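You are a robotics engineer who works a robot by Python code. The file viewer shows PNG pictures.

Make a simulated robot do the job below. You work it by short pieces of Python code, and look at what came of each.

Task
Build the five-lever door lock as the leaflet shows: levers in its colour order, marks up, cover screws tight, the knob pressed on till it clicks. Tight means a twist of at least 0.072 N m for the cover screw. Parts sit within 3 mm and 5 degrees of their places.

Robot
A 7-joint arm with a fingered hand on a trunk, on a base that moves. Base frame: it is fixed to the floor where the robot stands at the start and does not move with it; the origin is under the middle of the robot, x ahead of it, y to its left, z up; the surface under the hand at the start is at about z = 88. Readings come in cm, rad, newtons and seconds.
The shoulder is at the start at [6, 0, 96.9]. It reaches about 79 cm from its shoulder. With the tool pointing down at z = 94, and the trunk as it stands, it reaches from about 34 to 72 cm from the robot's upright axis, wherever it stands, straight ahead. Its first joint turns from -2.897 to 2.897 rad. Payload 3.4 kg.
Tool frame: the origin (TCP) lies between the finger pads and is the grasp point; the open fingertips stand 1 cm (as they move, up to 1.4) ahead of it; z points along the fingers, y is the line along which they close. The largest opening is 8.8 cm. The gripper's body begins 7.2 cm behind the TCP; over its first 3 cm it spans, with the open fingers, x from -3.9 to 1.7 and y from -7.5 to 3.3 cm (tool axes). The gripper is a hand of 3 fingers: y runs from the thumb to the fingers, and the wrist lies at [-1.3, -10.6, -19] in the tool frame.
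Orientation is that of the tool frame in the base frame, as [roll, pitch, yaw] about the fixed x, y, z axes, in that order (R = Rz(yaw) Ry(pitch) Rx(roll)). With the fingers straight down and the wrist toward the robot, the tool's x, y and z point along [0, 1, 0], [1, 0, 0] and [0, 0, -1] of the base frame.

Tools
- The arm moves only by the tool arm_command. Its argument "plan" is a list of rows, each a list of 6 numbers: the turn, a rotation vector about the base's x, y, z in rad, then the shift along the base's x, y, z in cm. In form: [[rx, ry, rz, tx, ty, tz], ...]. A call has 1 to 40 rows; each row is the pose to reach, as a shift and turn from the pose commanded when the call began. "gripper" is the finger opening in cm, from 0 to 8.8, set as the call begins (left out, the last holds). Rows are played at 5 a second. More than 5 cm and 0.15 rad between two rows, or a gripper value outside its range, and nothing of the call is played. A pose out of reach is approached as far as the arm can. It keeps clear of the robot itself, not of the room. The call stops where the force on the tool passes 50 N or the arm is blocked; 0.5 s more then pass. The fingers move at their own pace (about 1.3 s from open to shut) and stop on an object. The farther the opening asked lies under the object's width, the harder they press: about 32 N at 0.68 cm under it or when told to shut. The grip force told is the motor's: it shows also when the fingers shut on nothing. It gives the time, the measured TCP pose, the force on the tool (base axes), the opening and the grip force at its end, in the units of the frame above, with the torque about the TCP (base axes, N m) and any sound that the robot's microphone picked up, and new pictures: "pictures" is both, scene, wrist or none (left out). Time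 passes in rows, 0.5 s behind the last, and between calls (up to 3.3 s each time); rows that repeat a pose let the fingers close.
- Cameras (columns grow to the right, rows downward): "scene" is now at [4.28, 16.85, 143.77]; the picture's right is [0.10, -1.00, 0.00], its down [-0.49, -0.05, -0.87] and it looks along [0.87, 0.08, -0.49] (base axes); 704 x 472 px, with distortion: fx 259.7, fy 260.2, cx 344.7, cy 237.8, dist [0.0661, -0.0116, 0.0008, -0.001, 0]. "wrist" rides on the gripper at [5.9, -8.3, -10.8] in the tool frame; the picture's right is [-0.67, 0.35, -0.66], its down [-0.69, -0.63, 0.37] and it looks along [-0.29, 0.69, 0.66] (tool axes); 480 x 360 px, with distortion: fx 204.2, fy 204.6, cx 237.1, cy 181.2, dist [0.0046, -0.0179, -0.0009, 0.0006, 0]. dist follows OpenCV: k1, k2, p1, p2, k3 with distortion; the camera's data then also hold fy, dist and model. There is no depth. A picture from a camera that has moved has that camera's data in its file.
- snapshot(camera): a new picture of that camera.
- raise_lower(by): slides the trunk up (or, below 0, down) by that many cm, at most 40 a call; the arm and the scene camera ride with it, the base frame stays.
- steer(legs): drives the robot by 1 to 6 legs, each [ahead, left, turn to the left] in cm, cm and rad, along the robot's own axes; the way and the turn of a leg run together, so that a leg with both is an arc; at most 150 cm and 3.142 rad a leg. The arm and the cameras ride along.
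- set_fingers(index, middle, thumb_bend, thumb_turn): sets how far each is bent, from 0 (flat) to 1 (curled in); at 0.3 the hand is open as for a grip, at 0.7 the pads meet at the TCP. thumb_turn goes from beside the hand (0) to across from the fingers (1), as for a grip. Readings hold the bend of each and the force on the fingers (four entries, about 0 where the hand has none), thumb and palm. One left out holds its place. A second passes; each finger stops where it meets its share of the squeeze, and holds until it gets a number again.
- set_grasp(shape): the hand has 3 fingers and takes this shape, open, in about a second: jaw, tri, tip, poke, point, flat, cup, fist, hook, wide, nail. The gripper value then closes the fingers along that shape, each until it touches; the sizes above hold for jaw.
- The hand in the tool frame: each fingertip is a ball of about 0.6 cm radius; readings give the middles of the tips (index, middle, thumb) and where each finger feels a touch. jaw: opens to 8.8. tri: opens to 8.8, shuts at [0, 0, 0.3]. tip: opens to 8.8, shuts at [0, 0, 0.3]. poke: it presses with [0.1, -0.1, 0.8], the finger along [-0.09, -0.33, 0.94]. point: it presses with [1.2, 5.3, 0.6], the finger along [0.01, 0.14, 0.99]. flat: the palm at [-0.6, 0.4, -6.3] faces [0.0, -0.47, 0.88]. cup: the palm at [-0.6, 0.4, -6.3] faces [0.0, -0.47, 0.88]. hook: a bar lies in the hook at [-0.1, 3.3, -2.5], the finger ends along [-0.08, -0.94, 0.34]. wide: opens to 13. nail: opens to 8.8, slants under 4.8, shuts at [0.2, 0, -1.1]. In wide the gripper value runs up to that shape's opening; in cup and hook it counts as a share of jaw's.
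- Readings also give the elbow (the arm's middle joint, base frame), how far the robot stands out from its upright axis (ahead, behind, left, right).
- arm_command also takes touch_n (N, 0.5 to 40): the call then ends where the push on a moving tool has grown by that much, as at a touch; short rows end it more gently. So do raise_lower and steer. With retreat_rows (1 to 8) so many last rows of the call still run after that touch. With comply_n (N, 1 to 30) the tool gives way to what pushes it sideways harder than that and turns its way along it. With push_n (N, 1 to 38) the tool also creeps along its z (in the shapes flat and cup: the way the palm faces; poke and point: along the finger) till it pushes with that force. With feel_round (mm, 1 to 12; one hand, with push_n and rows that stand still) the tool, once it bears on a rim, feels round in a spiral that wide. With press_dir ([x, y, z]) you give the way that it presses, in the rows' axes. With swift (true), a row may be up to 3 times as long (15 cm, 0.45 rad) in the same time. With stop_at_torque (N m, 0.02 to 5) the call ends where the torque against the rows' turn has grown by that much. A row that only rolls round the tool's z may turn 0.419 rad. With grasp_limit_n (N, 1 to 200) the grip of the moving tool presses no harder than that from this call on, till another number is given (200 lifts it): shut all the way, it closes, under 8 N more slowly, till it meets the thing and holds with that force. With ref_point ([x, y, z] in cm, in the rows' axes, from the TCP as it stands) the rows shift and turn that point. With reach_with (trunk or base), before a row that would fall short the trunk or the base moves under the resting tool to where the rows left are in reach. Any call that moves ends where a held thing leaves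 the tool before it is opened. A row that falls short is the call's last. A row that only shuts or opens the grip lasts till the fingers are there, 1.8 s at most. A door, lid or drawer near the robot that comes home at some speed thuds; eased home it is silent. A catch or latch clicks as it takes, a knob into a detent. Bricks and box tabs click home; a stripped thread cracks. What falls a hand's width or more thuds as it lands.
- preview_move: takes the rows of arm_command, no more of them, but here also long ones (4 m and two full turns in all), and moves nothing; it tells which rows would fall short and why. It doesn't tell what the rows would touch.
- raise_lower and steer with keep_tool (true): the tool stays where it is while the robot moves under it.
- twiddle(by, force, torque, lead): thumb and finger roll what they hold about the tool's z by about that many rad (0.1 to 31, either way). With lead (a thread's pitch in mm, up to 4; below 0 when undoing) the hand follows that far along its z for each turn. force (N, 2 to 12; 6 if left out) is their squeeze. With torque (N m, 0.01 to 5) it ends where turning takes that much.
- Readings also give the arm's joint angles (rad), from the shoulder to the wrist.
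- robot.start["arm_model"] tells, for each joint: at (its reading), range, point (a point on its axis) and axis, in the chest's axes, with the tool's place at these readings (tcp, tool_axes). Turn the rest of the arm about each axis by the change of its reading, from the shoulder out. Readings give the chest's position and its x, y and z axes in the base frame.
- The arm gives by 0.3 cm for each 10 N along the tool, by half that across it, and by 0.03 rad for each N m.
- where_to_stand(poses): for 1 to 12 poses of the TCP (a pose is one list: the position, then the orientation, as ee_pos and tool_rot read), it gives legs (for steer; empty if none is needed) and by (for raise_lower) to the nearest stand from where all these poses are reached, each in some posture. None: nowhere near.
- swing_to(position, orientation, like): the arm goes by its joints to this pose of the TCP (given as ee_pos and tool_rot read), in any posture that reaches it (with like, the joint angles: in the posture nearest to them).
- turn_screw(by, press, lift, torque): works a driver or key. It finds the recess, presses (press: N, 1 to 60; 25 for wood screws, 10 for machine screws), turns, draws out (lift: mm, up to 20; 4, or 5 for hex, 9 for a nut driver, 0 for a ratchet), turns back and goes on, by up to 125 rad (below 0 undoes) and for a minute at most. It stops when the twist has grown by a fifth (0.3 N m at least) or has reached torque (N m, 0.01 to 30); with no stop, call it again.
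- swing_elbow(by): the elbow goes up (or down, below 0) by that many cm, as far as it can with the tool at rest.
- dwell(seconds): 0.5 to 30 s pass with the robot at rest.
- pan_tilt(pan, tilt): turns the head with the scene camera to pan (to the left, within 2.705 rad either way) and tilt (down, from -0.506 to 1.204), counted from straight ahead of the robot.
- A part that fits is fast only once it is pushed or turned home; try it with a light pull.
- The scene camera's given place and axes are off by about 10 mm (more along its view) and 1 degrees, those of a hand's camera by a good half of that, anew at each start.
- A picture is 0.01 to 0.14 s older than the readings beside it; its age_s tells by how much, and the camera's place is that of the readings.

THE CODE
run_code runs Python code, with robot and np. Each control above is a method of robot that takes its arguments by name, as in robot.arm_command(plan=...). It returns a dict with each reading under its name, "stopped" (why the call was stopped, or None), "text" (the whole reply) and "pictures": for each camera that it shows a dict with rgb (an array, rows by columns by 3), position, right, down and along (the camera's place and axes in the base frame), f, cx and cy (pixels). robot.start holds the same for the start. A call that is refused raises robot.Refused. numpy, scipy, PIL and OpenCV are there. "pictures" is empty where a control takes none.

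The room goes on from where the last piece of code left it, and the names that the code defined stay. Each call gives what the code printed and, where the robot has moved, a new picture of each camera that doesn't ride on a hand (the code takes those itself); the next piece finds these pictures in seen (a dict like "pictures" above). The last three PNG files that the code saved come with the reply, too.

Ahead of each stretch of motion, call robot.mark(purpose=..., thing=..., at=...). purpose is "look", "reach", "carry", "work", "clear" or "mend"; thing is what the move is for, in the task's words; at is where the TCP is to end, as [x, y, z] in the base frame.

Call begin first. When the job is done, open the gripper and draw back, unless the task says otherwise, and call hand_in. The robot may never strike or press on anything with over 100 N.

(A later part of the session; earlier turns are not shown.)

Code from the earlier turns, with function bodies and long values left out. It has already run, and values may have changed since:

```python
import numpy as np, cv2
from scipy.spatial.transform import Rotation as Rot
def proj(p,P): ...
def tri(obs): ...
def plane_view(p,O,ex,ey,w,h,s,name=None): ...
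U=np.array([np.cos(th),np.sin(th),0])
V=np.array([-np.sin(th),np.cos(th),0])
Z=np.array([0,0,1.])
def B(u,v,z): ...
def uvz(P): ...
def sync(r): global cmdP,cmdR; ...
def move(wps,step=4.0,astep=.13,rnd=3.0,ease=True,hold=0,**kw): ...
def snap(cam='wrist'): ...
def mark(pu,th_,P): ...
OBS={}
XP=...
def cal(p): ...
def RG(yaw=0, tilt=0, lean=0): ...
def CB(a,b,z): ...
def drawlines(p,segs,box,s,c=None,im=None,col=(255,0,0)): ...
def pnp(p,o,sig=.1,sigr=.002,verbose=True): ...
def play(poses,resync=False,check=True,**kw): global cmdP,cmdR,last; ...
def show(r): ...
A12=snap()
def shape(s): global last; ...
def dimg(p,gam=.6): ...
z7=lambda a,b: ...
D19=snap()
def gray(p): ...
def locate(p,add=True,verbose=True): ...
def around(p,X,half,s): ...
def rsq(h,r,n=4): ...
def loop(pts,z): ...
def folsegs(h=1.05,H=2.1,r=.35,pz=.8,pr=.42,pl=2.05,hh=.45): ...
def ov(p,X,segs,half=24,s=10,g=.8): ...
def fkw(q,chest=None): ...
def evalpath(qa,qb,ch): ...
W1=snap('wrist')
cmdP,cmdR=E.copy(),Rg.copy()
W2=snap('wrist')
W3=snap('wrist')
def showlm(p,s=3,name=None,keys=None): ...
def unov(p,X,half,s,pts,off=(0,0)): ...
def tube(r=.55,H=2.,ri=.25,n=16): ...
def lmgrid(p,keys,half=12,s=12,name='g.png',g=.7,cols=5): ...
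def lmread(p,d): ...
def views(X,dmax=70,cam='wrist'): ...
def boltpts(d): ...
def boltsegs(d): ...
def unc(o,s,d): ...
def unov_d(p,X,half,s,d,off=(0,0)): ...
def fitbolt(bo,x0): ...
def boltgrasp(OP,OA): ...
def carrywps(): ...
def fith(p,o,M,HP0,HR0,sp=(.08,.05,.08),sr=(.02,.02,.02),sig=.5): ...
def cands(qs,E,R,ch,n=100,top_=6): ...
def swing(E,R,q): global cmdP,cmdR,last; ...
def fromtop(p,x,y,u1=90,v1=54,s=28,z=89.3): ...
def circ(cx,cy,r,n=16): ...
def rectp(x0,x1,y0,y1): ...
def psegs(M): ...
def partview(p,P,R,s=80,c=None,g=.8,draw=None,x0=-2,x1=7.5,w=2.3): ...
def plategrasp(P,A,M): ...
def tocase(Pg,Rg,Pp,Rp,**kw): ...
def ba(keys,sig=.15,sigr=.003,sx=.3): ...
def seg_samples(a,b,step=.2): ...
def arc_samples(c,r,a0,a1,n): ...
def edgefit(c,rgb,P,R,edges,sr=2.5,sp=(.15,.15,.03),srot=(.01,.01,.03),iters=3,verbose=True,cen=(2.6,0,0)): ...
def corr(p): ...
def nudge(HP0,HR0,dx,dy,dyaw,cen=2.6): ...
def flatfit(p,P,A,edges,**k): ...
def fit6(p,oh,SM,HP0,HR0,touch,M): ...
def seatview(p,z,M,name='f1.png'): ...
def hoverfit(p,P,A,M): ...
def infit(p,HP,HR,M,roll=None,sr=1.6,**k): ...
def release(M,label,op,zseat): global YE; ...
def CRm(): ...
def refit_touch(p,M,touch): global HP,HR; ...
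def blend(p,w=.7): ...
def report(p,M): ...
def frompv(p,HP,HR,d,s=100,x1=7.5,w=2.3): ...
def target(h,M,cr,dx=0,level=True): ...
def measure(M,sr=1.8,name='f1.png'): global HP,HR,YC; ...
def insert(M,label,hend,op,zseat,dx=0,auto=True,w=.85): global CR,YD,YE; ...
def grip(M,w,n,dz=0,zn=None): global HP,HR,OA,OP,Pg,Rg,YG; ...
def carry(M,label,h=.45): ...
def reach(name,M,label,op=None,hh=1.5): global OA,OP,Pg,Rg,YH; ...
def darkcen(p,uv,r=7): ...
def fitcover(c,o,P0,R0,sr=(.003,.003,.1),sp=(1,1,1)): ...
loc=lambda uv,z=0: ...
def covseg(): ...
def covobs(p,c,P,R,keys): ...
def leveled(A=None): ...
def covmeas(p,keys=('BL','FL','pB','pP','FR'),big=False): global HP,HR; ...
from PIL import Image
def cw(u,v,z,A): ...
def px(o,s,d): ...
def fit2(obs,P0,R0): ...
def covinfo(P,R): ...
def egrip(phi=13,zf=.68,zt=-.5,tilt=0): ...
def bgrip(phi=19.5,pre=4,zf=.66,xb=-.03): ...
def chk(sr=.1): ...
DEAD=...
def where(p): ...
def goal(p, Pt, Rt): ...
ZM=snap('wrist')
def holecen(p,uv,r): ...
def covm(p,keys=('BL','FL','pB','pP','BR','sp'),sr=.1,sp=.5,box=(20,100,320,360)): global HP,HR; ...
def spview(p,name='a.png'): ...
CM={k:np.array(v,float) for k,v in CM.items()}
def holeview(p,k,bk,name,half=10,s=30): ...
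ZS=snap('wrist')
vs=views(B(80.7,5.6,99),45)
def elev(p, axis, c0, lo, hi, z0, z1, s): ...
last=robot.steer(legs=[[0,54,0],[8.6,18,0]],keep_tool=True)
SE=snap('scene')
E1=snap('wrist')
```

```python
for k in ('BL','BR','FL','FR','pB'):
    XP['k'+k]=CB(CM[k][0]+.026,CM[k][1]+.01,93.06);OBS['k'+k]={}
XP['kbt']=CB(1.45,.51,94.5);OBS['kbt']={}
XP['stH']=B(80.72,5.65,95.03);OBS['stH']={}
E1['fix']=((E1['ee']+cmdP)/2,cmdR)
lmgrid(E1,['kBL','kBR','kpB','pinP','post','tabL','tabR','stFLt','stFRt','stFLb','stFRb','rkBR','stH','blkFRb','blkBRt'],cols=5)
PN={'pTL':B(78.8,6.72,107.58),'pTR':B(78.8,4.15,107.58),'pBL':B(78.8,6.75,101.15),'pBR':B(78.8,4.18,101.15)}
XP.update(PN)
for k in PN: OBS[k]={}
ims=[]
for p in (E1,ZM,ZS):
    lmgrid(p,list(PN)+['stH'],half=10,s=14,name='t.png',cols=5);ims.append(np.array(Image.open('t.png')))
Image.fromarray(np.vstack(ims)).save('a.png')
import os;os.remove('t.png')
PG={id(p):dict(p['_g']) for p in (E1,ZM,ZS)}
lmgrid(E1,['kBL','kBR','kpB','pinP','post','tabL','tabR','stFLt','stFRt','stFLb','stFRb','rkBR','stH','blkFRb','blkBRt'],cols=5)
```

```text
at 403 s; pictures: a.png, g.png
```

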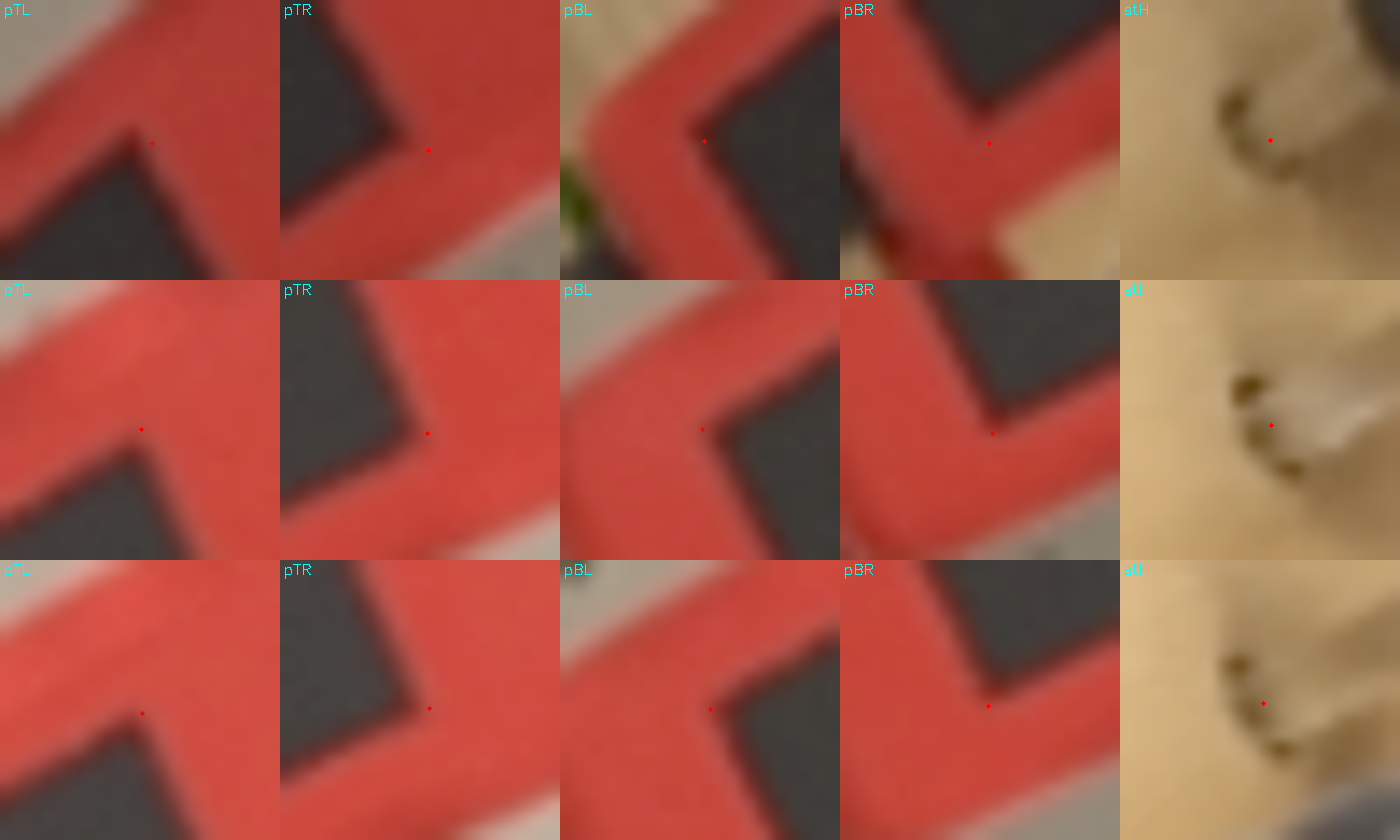

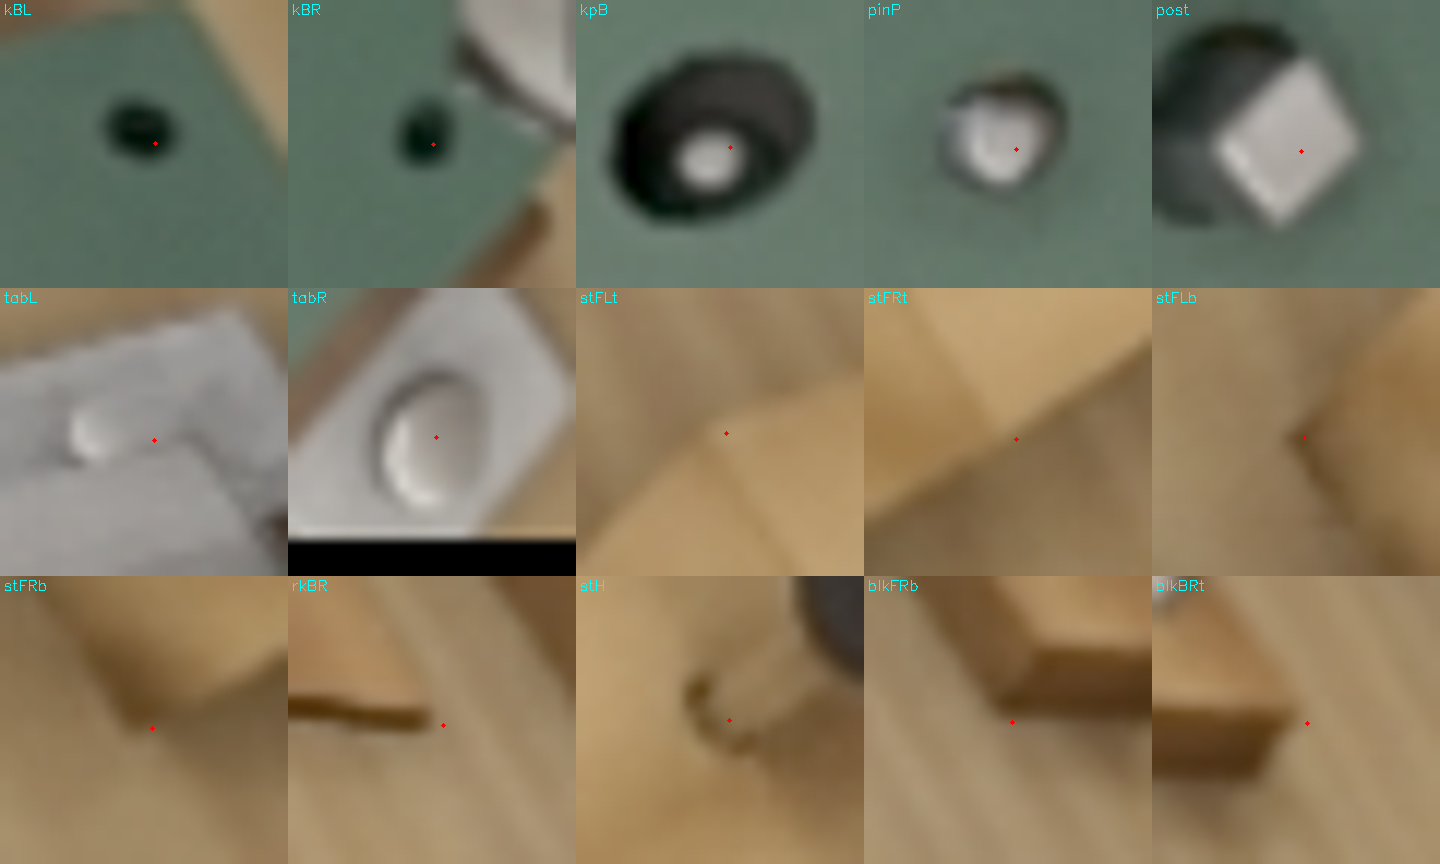

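```python
o=lmread(E1,dict(kBL=(140,131),kBR=(426,135),kpB=(712,138),pinP=(1004,140),post=(1290,142),stFLt=(716,422),stFRt=(1006,440),stFLb=(1288,436),rkBR=(432,714),blkFRb=(996,716),blkBRt=(1297,710)))
pnp(E1,o,sig=.15,sigr=.006);print(uvz(E1['fix'][0]-cmdP))
for k in ('kBL','kBR','kpB','pinP','post'): OBS[k][E1['id']]=(E1,o[k])
DEAD-={'pinP','post'}
for k in('pinP','post'): OBS[k]={E1['id']:(E1,o[k])}
rd={id(E1):dict(pTL=(135,125),pTR=(410,134),pBL=(686,127),pBR=(980,128),stH=(1263,130)),id(ZM):dict(pTL=(140,438),pTR=(423,437),pBL=(705,432),pBR=(993,436),stH=(1272,426)),id(ZS):dict(pTL=(135,712),pTR=(424,708),pBL=(713,707),pBR=(990,705),stH=(1260,706))}
ob={k:[] for k in list(PN)+['stH']}
for j,p in enumerate((E1,ZM,ZS)):
    p['_g']=PG[id(p)];oo=lmread(p,{k:(v[0],v[1]-280*j) for k,v in rd[id(p)].items()})
    for k,v in oo.items(): ob[k].append((cal(p),v))
for k in ob:
    X,res=tri(ob[k]);print(k,uvz(X),np.round(res,1).tolist());XP[k]=X
cS=cal(SE)
Image.fromarray(drawlines(dimg(SE,.9),[],(455,100,520,180),14)).save('a.png')
print(proj(cS,XP['stH']),proj(cS,XP['pTL']))
Image.fromarray(drawlines(dimg(E1,.9),[],(290,50,350,110),14)).save('b.png')
```

```text
pnp [-0.002 -0.087  0.011] [-0.159 -0.222 -0.143] {'kBL': [0.1, 0.2], 'kBR': [-0.2, 0.1], 'kpB': [0.0, 0.1], 'pinP': [-0.1, 0.1], 'post': [-0.0, -0.0], 'stFLt': [-0.0, 0.2], 'stFRt': [0.0, -0.7], 'stFLb': [0.4, -0.5], 'rkBR': [-0.2, 0.1], 'blkFRb': [0.3, -0.3], 'blkBRt': [-0.2, 0.4]}
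[-0.002 -0.087  0.011]
pTL [ 78.748   6.736 107.567] [[0.0, 0.6], [-0.2, -0.7], [0.3, -0.1]]
pTR [ 78.766   4.175 107.563] [[0.0, 0.4], [-0.0, -0.4], [0.1, -0.1]]
pBL [ 78.633   6.748 101.207] [[0.0, 0.3], [-0.1, -0.3], [0.1, -0.1]]
pBR [ 78.849   4.185 101.151] [[0.0, 0.3], [0.0, -0.3], [-0.0, -0.0]]
stH [80.92   5.65  94.924] [[0.0, 0.1], [-0.1, -0.0], [0.1, -0.1]]
[466.86  166.313] [487.246 135.648]
at 403 s; pictures: a.png, b.png
```

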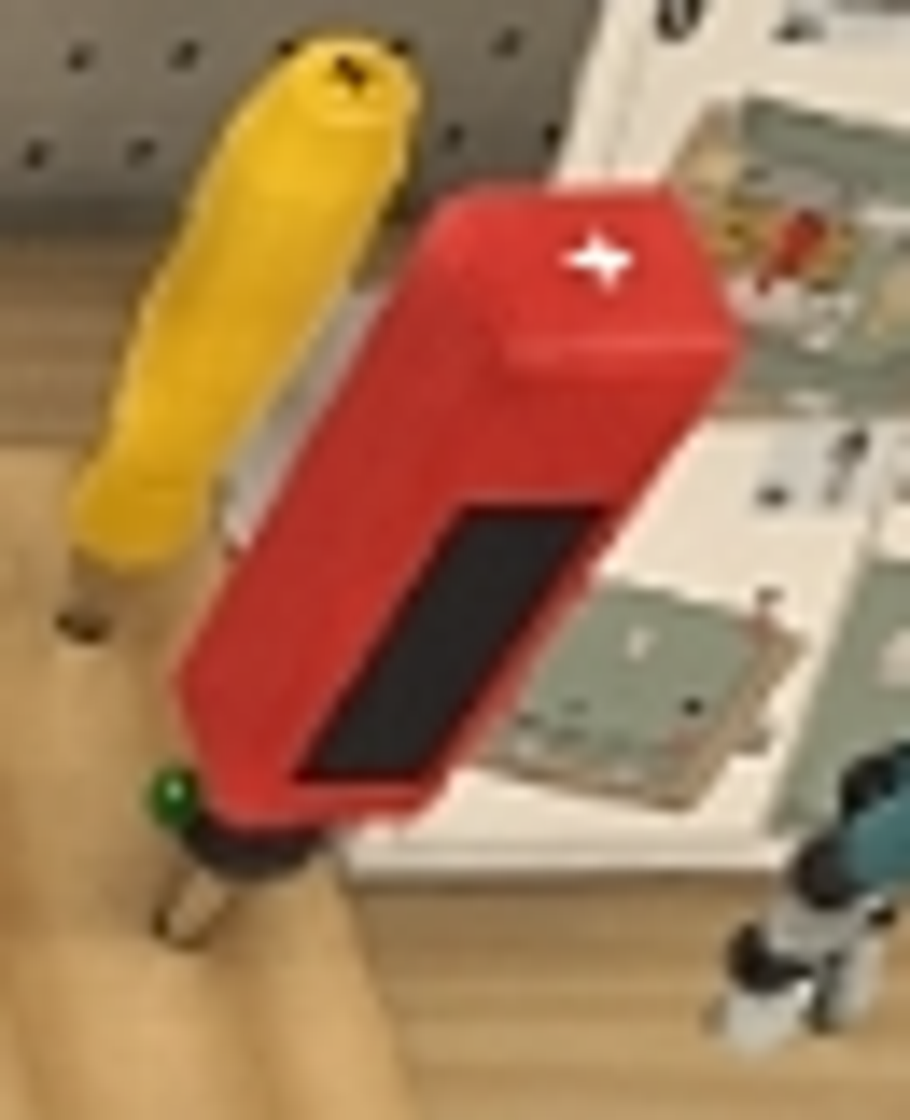

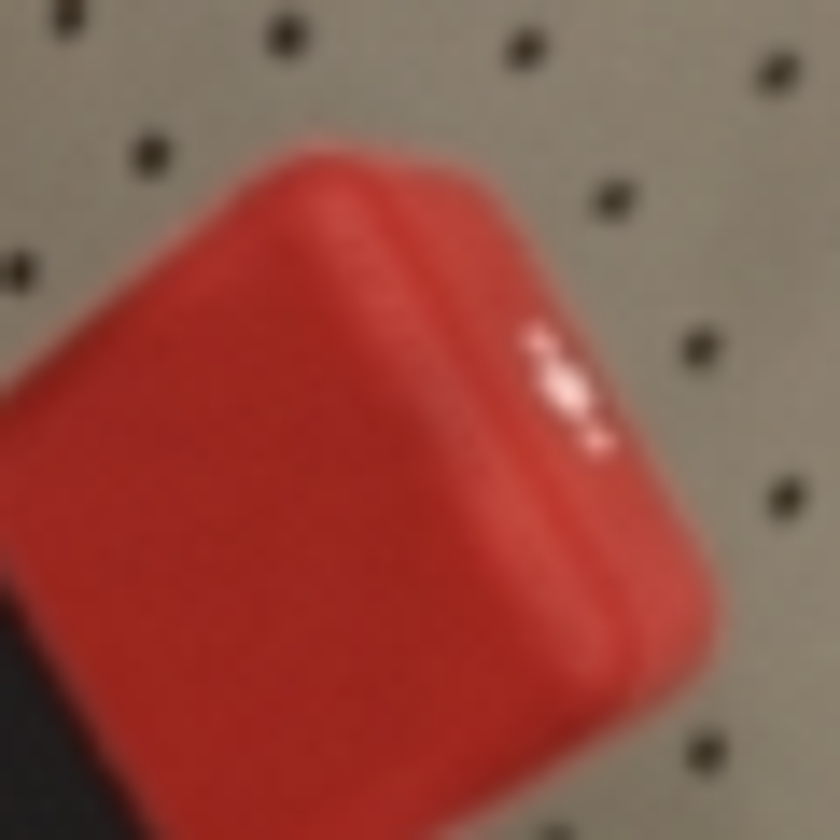

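```python
X,res=tri([(cal(E1),px((290,50),14,{0:(566,388)})[0]),(cal(SE),px((455,100),14,{0:(598,259)})[0])]);print(uvz(X),res)
DA=B(80.8,5.52,110.5)
shape('jaw')
move([(B(70,1.5,112.6),RG(8)),(DA+Z*2.3,RG(1.5))],step=3.5,gripper=6.2,grasp_limit_n=200)
E2=snap('wrist');E2['fix']=((E2['ee']+cmdP)/2,cmdR)
Image.fromarray(E2['rgb']).resize((1440,1080),Image.LANCZOS).save('b.png')
XP['dtop']=DA;OBS['dtop']={}
lmgrid(E2,['pTL','pTR','pBL','pBR','dtop','stFLt','stFRt','stFLb','stFRb','kBL','kBR','rkBR','blkFRb','blkBRt','leafBL'],cols=5)
```

```text
[ 80.848   5.515 110.6  ] [array([-0.2, -0. ]), array([ 0.1, -0. ])]
t 406.0 uvz [ 80.814   5.45  112.6  ] rot [-0.1  0.1  1.3] F [-0.9 -0.1 -0.9] M [ 0.    0.   -0.01] w 6.2 g 0.0 ff [0.1, 0.1, 0.1, 0.0, 0.0, 0.0]
   ee-cmd [ 0.014 -0.07  -0.2  ]
at 406 s; pictures: scene, b.png, g.png
```

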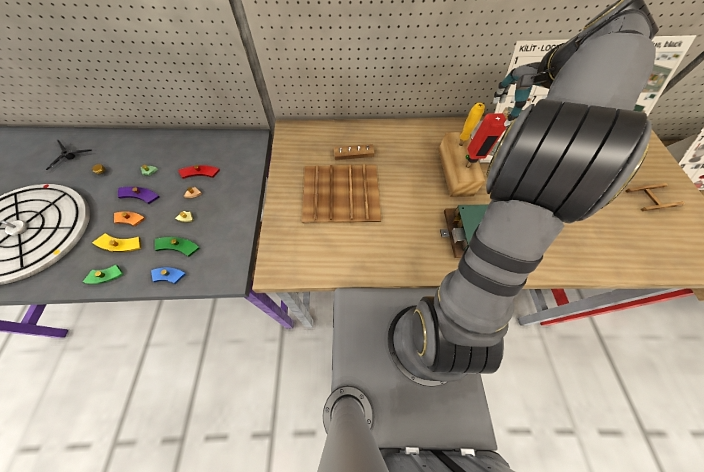

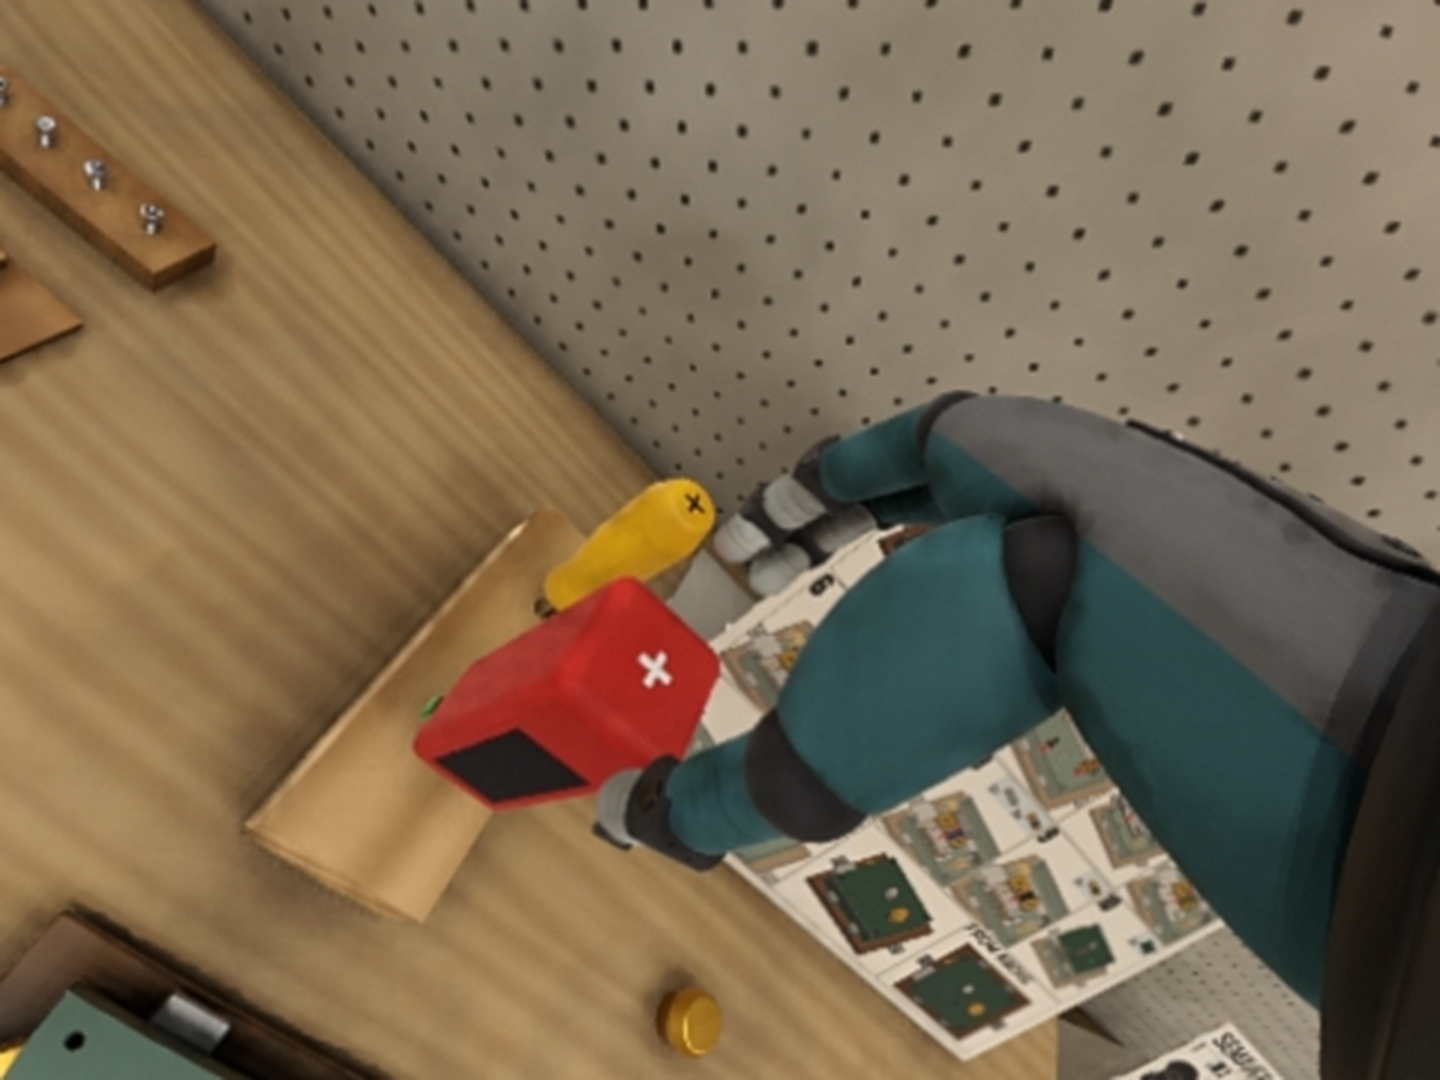

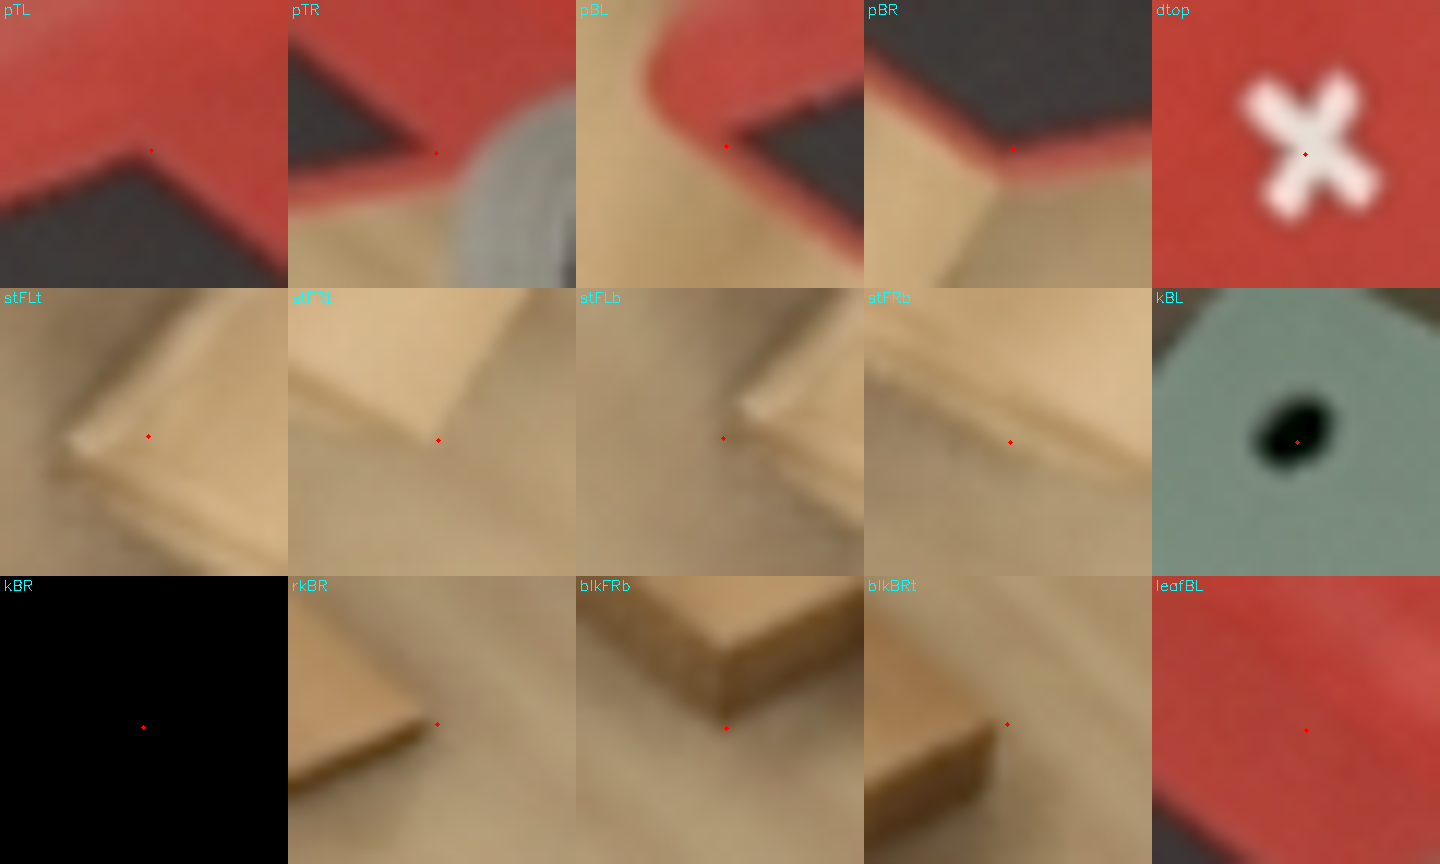

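```python
o=lmread(E2,dict(pTL=(142,150),pTR=(436,152),pBL=(722,137),pBR=(1004,152),dtop=(1311,145),stFRt=(430,443),kBL=(1294,432),rkBR=(432,720),blkFRb=(724,724),blkBRt=(997,718)))
XP['dtop']=B(80.85,5.515,110.6)
pnp(E2,o,sig=.15,sigr=.006);print(uvz(E2['fix'][0]-cmdP),np.degrees(uvz(Rot.from_matrix(E2['fix'][1]@cmdR.T).as_rotvec())))
ob['dtop']=[(cal(E1),px((290,50),14,{0:(566,388)})[0]),(cal(SE),px((455,100),14,{0:(598,259)})[0])]
for k in list(PN)+['dtop']:
    X,res=tri(ob[k]+[(cal(E2),o[k])]);print(k,uvz(X),np.round(res,1).tolist());XP[k]=X
off=E2['fix'][0]-cmdP
G=XP['dtop']-Z*4.3-V*.05-U*.03-off*.7
move([(G+Z*3,RG(1.5)),(G,RG(1.5))],step=1.0,touch_n=2)
print(last['fingertips'],last.get('touch'),last['finger forces'])
E3=snap('wrist');E3['fix']=(cmdP+off,E2['fix'][1])
Image.fromarray(E3['rgb']).resize((1440,1080),Image.LANCZOS).save('b.png')
SF=snap('scene');Image.fromarray(drawlines(dimg(SF,.9),[],(455,70,545,180),10)).save('a.png')
```

```text
pnp [0.015 0.001 0.121] [-0.02  -0.069  0.163] {'pTL': [0.2, -0.0], 'pTR': [-0.6, -0.0], 'pBL': [-0.1, 0.6], 'pBR': [0.3, -0.4], 'dtop': [0.0, -0.0], 'stFRt': [0.2, -0.5], 'kBL': [-0.1, 0.5], 'rkBR': [-0.0, -0.1], 'blkFRb': [-0.2, -0.1], 'blkBRt': [0.5, 0.0]}
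[ 0.029 -0.069 -0.079] [-0.081  0.078 -0.038]
pTL [ 78.74    6.737 107.567] [[0.0, 0.6], [-0.2, -0.7], [0.3, -0.1], [0.1, 0.0]]
pTR [ 78.786   4.165 107.567] [[0.2, 0.4], [0.1, -0.3], [0.2, -0.0], [-0.3, -0.2]]
pBL [ 78.682   6.757 101.191] [[0.1, 0.3], [-0.2, -0.3], [-0.0, -0.1], [0.1, 0.1]]
pBR [ 78.804   4.188 101.165] [[-0.1, 0.3], [0.1, -0.3], [0.1, -0.1], [0.1, -0.0]]
dtop [ 80.848   5.515 110.6  ] [[-0.2, 0.0], [0.1, -0.0], [-0.0, -0.0]]
t 409.8 uvz [ 80.862   5.492 106.5  ] rot [-0.1  0.   1.3] F [ 0.2 -0.  -0.6] M [ 0.   -0.05  0.03] w 6.2 g 0.0 ff [0.0, 0.0, 0.1, 0.1, 0.1, 0.0]
   ee-cmd [ 0.065 -0.021  0.145]
[[0.56, 3.69, 0.3], [-0.85, 3.72, 0.25], [-0.01, -3.84, 0.26]] None [0.0, 0.0, 0.1, 0.1, 0.1, 0.0]
at 410 s; pictures: scene, b.png, a.png
```

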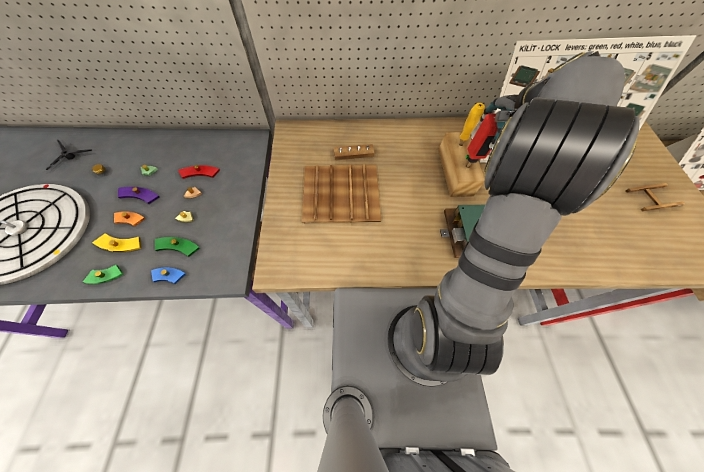

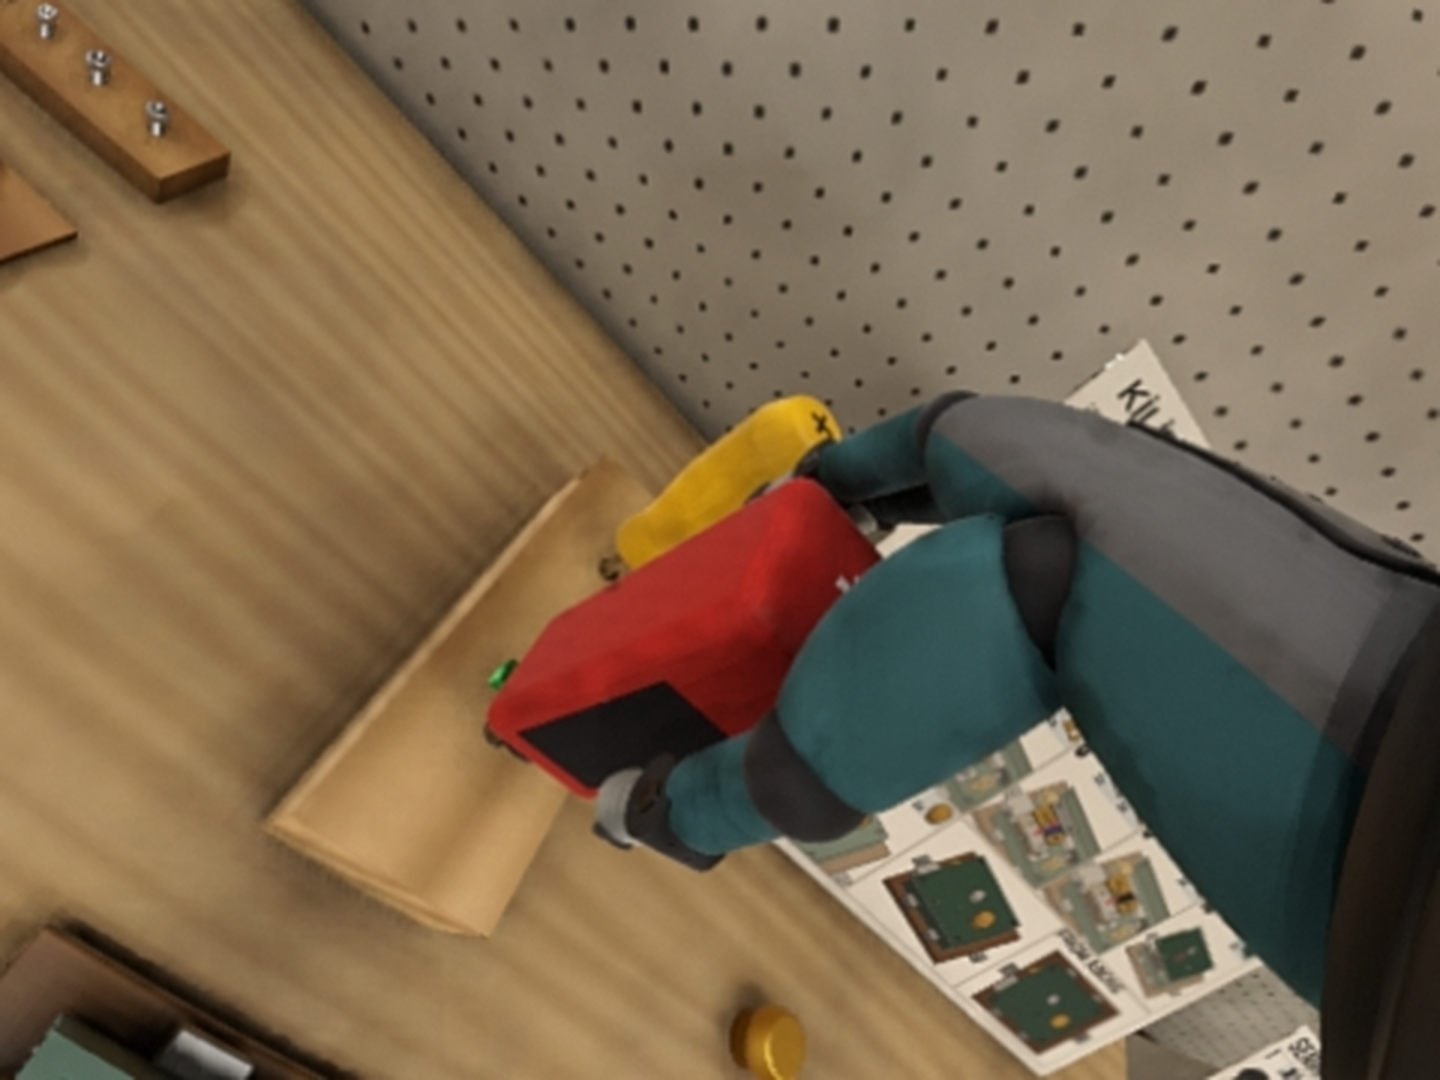

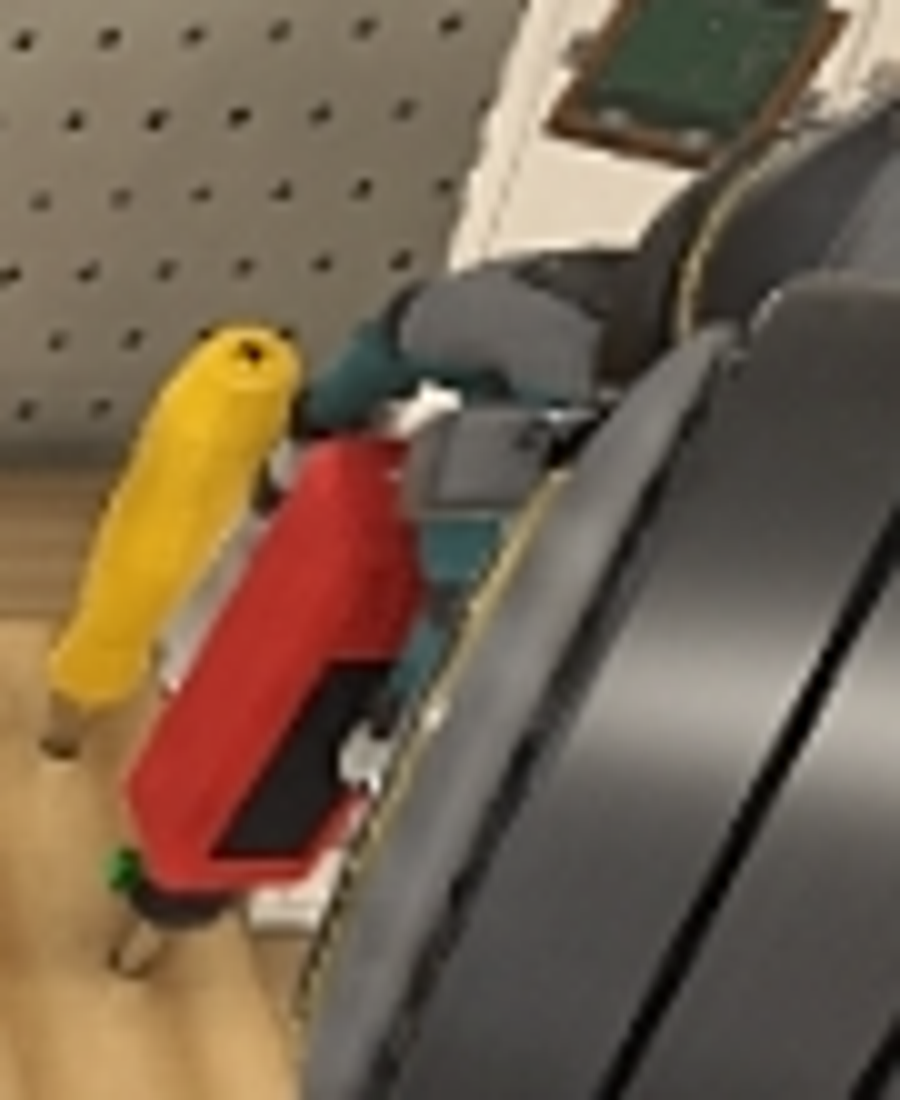

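```python
lmgrid(E3,['pTL','pBL','stFRt','rkBR','blkFRb','blkBRt'],cols=6,half=10,s=12,name='g0.png');G3=dict(E3['_g'])
play([(cmdP,cmdR)]*5,gripper=0,grasp_limit_n=200)
print(last['fingertips'],last.get('touch'),last['finger forces'],last['bend'])
E4=snap('wrist');E4['fix']=(cmdP+off,E2['fix'][1])
Image.fromarray(E4['rgb']).resize((1440,1080),Image.LANCZOS).save('b.png')
lmgrid(E4,['pTL','pBL','stFRt','rkBR','blkFRb','blkBRt'],cols=6,half=10,s=12)
```

```text
t 411.8 uvz [ 80.86    5.482 106.5  ] rot [-0.1  0.1  1.3] F [ 0.3  0.5 -1.2] M [-0.02 -0.01 -0.02] w 3.0 g 32.0 ff [19.5, 11.5, 0.0, 0.0, 31.1, 0.1]
   > mean force: [0.1, -0.14, 0.18]
   > touch: [[0.88, 1.96, 0.28], [-0.92, 2.14, 0.29], [-0.15, -2.15, 0.21]]
   ee-cmd [ 0.063 -0.031  0.145]
[[0.76, 2.17, 0.31], [-0.7, 2.39, 0.31], [-0.15, -2.51, 0.16]] [[0.88, 1.96, 0.28], [-0.92, 2.14, 0.29], [-0.15, -2.15, 0.21]] [19.5, 11.5, 0.0, 0.0, 31.1, 0.1] [0.55, 0.54, 0.6, 1.0]
at 412 s; pictures: scene, g0.png, b.png, g.png
```

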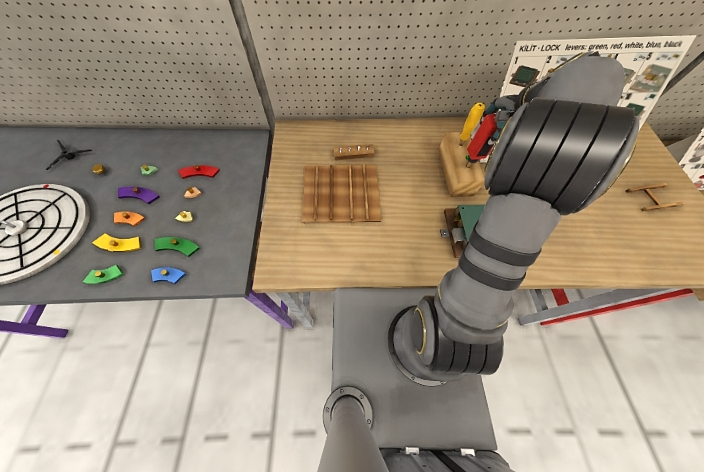

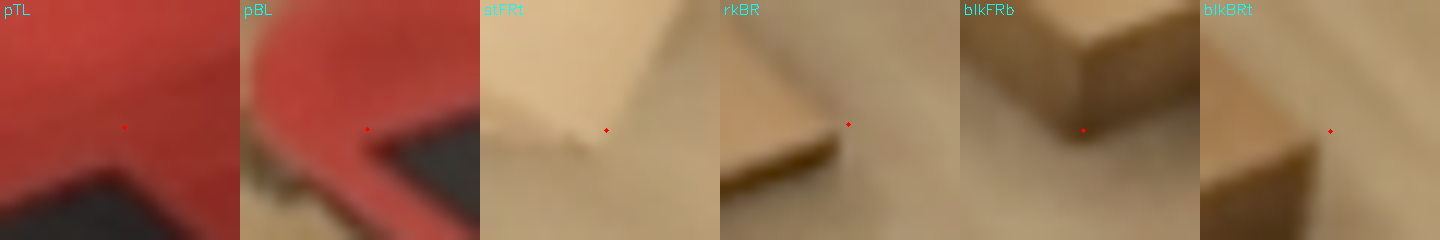

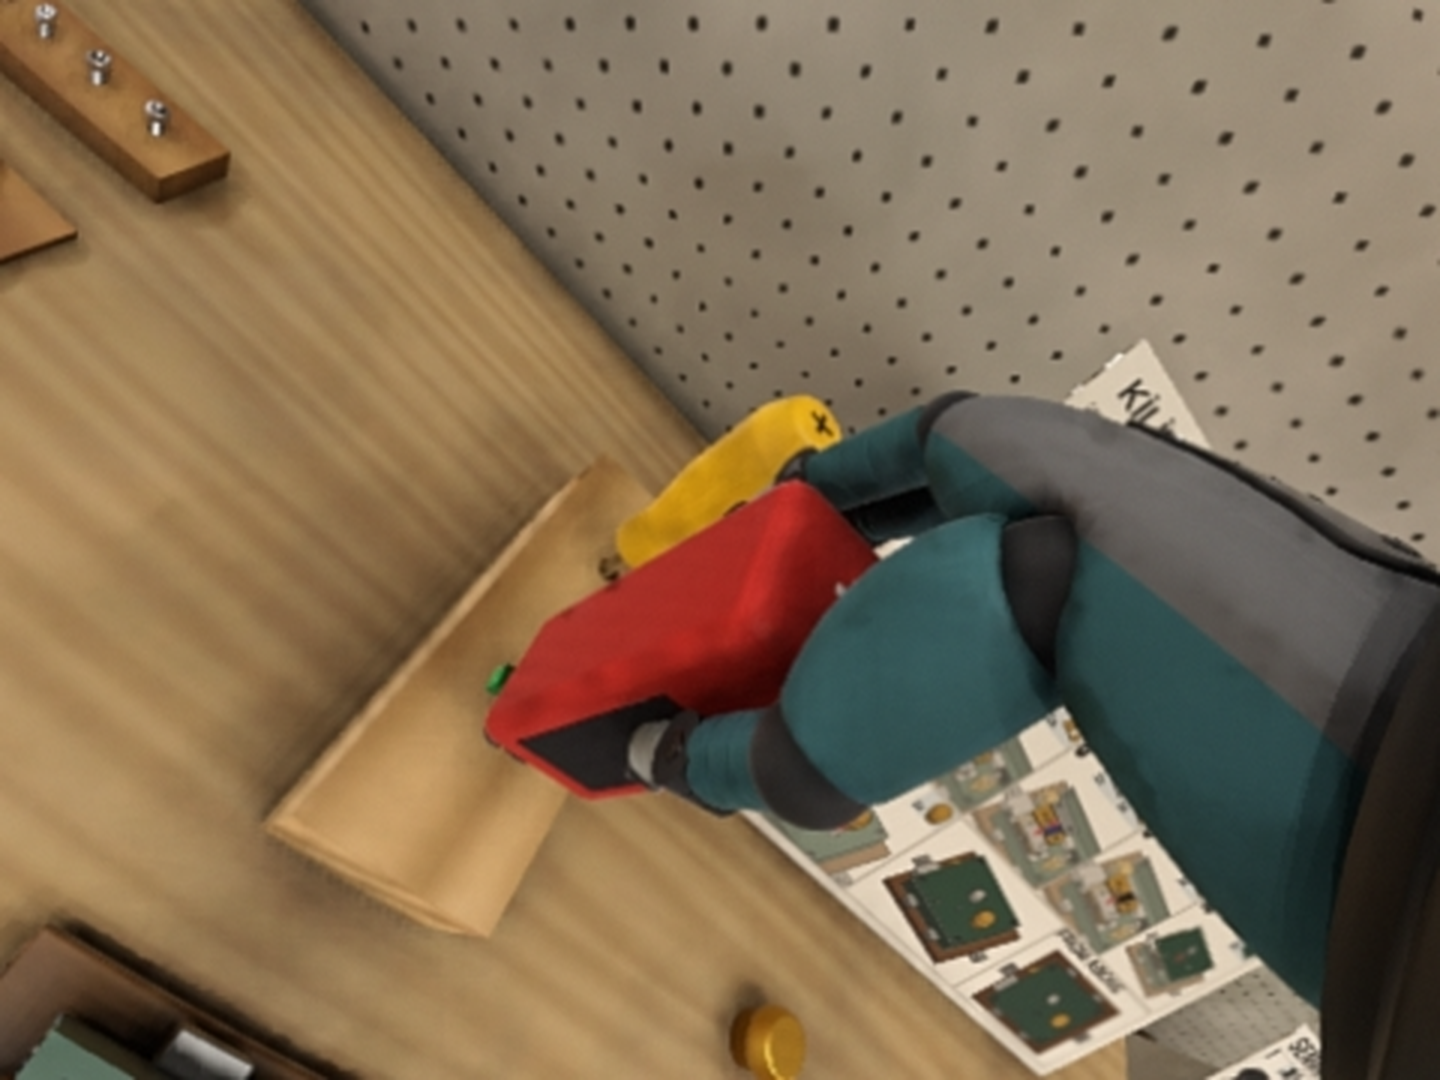

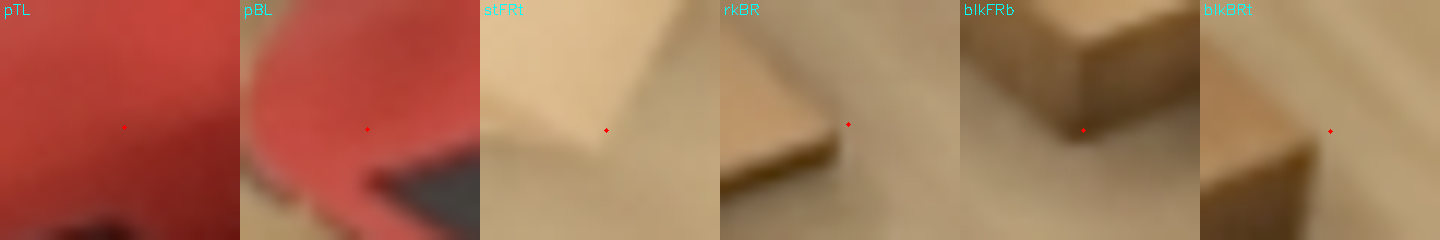

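```python
DG=(cmdP.copy(),cmdR.copy())
mark('carry','electric driver',B(93.9,33.5,108))
move([(cmdP+Z*7.6,cmdR)],step=1.6)
print(last['fingertips'],last.get('touch'),last['finger forces'],last['bend'])
E5=snap('wrist');E5['fix']=((E5['ee']+cmdP)/2,cmdR);SG=snap('scene')
Image.fromarray(E5['rgb']).resize((1440,1080),Image.LANCZOS).save('b.png')
Image.fromarray(drawlines(dimg(SG,.9),[],(450,110,510,180),16)).save('a.png')
Image.fromarray(drawlines(dimg(E5,.9),[],(135,215,205,275),16)).save('c.png')
```

```text
t 413.5 uvz [ 80.901   5.424 114.04 ] rot [-0.1  0.1  1.3] F [ 0.9  0.4 -3.8] M [ 0.01 -0.01  0.  ] w 2.81 g 31.8 ff [21.2, 10.3, 0.1, 0.0, 31.2, 0.0]
   > touch: [[0.23, 1.99, 0.32], [-0.84, 1.92, 0.27], [0.07, -2.23, 0.29]]
   ee-cmd [ 0.103 -0.089  0.085]
[[0.21, 2.2, 0.29], [-1.0, 2.25, 0.3], [0.12, -2.42, 0.25]] [[0.23, 1.99, 0.32], [-0.84, 1.92, 0.27], [0.07, -2.23, 0.29]] [21.2, 10.3, 0.1, 0.0, 31.2, 0.0] [0.55, 0.55, 0.55, 1.0]
at 413 s; pictures: scene, b.png, a.png, c.png
```

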